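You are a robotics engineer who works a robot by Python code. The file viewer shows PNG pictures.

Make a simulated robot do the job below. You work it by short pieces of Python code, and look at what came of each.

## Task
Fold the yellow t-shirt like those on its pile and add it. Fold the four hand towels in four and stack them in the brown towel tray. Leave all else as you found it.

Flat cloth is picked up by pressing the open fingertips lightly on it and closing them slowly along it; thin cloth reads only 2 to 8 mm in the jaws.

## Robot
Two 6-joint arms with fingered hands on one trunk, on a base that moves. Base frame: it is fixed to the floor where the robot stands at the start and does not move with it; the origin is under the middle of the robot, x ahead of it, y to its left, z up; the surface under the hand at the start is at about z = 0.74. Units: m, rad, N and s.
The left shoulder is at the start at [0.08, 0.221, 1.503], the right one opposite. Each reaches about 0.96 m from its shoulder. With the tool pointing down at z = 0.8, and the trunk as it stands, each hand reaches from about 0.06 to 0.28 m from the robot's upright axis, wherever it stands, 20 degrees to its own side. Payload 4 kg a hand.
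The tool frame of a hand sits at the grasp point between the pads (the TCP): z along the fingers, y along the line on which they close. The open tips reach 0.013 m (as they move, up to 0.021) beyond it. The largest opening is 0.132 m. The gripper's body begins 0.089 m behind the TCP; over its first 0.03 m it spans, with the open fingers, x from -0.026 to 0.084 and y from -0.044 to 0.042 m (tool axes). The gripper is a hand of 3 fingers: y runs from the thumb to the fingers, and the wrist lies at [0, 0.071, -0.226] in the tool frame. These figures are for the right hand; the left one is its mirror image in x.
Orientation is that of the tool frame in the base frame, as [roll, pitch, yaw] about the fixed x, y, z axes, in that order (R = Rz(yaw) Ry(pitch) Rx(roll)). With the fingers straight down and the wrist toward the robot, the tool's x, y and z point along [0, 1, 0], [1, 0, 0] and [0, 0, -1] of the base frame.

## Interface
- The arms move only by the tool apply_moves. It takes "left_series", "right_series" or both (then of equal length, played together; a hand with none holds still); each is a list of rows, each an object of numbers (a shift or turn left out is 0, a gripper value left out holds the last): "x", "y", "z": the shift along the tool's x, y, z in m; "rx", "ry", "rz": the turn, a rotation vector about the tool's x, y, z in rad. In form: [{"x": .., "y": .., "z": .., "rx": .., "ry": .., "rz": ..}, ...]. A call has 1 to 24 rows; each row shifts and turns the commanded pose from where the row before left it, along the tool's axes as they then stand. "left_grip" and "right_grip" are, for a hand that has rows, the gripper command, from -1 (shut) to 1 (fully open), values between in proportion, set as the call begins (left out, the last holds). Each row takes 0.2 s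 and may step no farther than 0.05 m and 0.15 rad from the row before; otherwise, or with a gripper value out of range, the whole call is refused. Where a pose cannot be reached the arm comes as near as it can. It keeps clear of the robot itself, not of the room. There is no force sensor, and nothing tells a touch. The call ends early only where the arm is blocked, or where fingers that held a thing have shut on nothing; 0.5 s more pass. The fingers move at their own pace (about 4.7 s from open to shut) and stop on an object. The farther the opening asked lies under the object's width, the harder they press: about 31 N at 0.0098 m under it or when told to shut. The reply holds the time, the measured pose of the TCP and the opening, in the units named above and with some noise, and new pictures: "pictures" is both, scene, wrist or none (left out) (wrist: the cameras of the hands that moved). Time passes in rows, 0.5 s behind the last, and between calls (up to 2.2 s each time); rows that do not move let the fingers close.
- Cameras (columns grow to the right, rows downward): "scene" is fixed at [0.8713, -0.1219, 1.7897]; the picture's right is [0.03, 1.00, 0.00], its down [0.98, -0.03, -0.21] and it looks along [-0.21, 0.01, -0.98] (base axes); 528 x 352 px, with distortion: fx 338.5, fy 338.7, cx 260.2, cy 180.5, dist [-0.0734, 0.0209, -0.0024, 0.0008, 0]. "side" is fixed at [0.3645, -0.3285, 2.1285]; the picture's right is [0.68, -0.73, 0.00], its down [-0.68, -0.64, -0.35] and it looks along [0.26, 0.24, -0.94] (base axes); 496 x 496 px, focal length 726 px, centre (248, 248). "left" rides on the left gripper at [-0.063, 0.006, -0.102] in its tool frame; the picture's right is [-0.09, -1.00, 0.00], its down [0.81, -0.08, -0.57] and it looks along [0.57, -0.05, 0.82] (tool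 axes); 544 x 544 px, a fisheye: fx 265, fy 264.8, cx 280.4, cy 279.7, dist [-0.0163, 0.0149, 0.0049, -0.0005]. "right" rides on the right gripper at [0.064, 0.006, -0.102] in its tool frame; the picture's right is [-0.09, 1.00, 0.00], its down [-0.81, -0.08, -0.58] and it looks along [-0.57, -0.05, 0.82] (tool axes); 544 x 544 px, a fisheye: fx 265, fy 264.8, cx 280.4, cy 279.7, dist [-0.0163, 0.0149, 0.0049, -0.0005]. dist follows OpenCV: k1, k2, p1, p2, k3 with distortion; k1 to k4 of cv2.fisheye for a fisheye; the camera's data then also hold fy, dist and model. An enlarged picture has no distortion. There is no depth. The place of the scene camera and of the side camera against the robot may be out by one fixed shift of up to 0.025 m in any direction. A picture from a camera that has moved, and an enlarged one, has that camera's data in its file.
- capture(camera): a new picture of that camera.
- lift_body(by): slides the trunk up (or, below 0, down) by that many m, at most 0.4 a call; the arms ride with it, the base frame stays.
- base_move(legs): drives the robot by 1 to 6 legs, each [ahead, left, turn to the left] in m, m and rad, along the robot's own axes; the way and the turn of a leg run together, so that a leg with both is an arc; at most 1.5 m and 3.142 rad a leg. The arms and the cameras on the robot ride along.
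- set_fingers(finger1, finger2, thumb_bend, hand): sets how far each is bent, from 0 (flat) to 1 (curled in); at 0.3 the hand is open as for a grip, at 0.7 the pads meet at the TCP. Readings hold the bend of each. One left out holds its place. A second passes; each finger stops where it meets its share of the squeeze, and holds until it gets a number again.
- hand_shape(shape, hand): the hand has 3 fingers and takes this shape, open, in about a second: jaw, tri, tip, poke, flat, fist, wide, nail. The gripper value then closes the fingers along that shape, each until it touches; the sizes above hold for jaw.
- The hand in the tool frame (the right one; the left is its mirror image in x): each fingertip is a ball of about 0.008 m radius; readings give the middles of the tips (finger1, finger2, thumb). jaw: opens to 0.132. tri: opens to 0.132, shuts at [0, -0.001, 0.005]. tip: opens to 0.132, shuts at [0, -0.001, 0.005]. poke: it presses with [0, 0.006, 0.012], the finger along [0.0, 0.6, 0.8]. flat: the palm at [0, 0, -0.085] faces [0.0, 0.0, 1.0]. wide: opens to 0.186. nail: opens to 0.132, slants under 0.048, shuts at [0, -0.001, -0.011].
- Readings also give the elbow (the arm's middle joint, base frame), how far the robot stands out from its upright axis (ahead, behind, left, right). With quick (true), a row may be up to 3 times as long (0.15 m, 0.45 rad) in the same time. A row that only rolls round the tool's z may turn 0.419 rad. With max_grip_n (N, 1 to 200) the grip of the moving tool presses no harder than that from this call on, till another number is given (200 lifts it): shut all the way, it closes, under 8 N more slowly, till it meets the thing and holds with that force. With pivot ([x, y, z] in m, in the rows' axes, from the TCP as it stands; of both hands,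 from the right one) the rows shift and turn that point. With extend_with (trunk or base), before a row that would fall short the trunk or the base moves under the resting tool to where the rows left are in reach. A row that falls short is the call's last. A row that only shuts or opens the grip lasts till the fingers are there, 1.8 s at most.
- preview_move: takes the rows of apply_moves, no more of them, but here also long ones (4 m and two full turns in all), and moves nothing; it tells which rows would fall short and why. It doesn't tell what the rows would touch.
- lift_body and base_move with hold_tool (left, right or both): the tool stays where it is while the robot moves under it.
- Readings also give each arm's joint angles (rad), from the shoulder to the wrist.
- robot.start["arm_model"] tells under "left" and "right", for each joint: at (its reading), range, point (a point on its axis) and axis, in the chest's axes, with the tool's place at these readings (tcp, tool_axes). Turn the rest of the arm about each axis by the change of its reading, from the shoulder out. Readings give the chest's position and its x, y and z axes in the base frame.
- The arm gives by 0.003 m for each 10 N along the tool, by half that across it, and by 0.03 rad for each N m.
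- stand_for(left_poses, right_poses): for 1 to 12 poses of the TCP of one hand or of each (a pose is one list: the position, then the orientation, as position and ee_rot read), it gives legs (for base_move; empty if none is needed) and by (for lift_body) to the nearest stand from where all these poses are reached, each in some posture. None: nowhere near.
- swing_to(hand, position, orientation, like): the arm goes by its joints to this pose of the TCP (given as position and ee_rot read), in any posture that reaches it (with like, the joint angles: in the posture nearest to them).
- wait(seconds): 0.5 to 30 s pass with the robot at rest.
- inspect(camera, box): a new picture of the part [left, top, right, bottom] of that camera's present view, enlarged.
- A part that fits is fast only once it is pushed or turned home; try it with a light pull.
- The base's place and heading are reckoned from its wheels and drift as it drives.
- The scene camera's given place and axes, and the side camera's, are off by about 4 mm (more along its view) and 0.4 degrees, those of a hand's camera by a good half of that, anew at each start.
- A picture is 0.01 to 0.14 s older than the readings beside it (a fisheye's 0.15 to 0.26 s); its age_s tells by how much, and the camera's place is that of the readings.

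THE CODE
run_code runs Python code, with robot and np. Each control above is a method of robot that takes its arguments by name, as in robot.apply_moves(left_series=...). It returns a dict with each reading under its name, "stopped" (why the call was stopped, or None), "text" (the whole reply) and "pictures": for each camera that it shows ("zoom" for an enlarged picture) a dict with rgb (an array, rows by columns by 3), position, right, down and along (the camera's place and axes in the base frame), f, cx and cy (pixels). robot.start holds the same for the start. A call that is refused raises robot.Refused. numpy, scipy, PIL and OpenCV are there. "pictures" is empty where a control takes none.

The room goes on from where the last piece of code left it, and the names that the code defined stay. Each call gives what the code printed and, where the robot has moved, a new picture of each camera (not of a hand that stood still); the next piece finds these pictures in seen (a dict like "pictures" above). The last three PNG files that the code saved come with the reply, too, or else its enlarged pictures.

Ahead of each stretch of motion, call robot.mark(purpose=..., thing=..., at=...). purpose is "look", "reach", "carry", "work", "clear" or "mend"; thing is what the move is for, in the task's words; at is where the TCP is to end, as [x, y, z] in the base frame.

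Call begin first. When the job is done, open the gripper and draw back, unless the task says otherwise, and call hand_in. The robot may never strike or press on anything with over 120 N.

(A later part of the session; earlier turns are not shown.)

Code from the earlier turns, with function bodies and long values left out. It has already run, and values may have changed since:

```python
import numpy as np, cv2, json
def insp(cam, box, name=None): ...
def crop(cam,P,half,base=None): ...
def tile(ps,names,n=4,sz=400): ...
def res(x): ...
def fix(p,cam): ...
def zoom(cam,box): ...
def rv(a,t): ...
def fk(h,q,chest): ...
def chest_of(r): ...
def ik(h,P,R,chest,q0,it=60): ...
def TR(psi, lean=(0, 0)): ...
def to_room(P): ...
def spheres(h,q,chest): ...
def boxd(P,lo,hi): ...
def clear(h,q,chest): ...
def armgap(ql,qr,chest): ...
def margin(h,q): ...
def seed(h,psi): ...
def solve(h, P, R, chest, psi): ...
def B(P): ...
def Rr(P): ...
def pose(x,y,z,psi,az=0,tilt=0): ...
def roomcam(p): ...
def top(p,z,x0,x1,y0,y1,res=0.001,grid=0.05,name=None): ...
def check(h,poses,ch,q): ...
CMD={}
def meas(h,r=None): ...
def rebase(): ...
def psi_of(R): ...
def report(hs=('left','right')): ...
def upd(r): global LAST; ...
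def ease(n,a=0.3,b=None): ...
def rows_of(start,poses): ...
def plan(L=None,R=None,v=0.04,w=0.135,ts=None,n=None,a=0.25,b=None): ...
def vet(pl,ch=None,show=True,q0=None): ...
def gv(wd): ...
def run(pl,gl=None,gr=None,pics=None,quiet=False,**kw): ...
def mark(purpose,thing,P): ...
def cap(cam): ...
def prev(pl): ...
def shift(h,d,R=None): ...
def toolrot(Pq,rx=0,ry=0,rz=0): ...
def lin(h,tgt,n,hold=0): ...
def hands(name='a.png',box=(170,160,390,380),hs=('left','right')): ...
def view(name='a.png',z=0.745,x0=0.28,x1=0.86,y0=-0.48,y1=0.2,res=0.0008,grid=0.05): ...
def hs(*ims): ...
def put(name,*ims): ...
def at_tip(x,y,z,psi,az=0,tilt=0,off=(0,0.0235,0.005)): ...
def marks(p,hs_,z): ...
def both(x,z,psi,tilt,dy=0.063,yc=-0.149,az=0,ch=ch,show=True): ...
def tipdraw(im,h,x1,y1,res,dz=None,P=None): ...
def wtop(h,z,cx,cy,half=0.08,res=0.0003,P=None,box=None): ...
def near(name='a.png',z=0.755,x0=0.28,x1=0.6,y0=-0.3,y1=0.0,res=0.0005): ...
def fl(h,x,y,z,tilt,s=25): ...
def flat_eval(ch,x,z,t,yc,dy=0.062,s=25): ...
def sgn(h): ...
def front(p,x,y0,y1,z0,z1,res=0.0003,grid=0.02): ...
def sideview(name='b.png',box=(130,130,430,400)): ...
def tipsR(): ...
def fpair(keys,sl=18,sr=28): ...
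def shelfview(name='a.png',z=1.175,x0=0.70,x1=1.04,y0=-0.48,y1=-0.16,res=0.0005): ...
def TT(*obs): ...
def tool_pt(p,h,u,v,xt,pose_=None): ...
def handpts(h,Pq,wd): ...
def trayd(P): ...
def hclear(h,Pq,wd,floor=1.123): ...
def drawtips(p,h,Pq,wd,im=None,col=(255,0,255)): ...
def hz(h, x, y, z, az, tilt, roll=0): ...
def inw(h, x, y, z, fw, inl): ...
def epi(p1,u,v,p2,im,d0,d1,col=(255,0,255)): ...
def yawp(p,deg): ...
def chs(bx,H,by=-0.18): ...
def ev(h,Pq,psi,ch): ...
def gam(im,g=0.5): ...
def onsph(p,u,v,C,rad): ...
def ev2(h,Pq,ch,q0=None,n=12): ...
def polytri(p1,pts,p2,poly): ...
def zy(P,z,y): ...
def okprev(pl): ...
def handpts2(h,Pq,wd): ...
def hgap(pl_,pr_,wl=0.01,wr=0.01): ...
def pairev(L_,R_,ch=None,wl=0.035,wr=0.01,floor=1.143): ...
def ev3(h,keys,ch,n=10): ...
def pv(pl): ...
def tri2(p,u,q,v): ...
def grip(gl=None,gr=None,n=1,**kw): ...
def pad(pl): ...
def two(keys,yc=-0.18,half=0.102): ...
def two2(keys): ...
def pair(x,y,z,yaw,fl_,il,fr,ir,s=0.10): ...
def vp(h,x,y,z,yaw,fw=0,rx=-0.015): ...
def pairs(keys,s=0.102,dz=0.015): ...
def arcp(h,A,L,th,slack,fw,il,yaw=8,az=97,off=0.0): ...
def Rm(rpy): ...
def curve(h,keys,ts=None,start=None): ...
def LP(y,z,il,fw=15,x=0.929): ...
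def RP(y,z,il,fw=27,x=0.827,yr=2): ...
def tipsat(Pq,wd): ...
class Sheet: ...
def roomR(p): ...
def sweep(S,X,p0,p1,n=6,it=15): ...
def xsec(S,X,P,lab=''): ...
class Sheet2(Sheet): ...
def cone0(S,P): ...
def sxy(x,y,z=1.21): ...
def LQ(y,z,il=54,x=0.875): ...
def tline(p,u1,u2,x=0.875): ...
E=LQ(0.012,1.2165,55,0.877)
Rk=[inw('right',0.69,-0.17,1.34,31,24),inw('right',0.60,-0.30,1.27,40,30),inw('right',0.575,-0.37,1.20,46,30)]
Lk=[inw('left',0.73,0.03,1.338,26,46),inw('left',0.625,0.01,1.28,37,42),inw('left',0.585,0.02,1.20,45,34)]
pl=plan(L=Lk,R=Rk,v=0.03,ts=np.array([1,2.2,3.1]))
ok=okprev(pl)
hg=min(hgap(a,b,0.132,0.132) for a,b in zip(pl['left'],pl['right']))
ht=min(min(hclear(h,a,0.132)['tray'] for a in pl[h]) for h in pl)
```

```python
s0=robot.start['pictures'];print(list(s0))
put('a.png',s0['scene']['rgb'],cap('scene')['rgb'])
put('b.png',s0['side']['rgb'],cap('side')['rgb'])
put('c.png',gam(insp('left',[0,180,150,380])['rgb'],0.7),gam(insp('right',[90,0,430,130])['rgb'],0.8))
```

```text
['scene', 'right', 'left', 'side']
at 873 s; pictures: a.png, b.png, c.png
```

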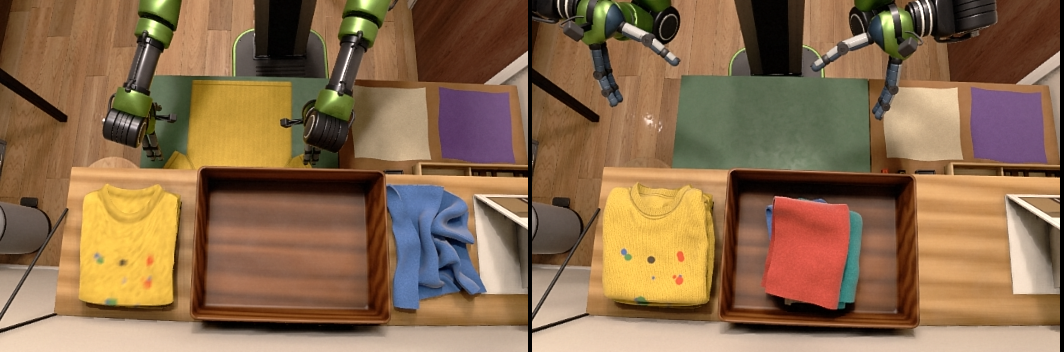

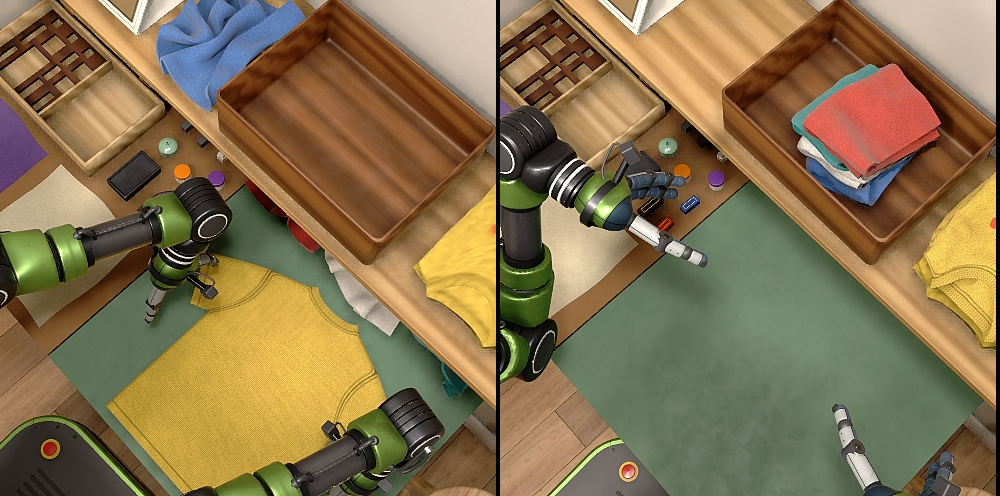

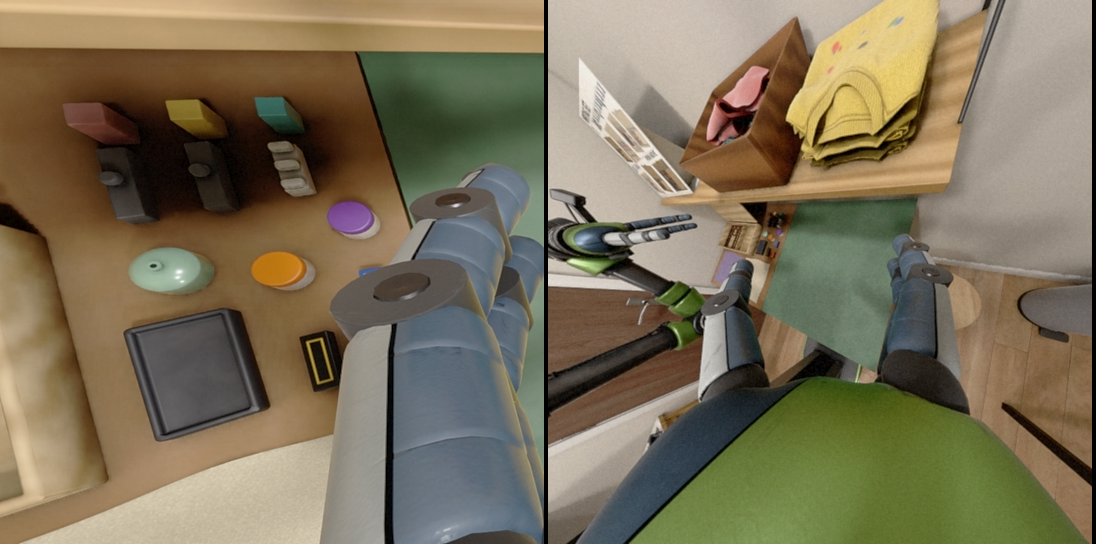

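Request:
hand_in()

```text
Handed in.
```

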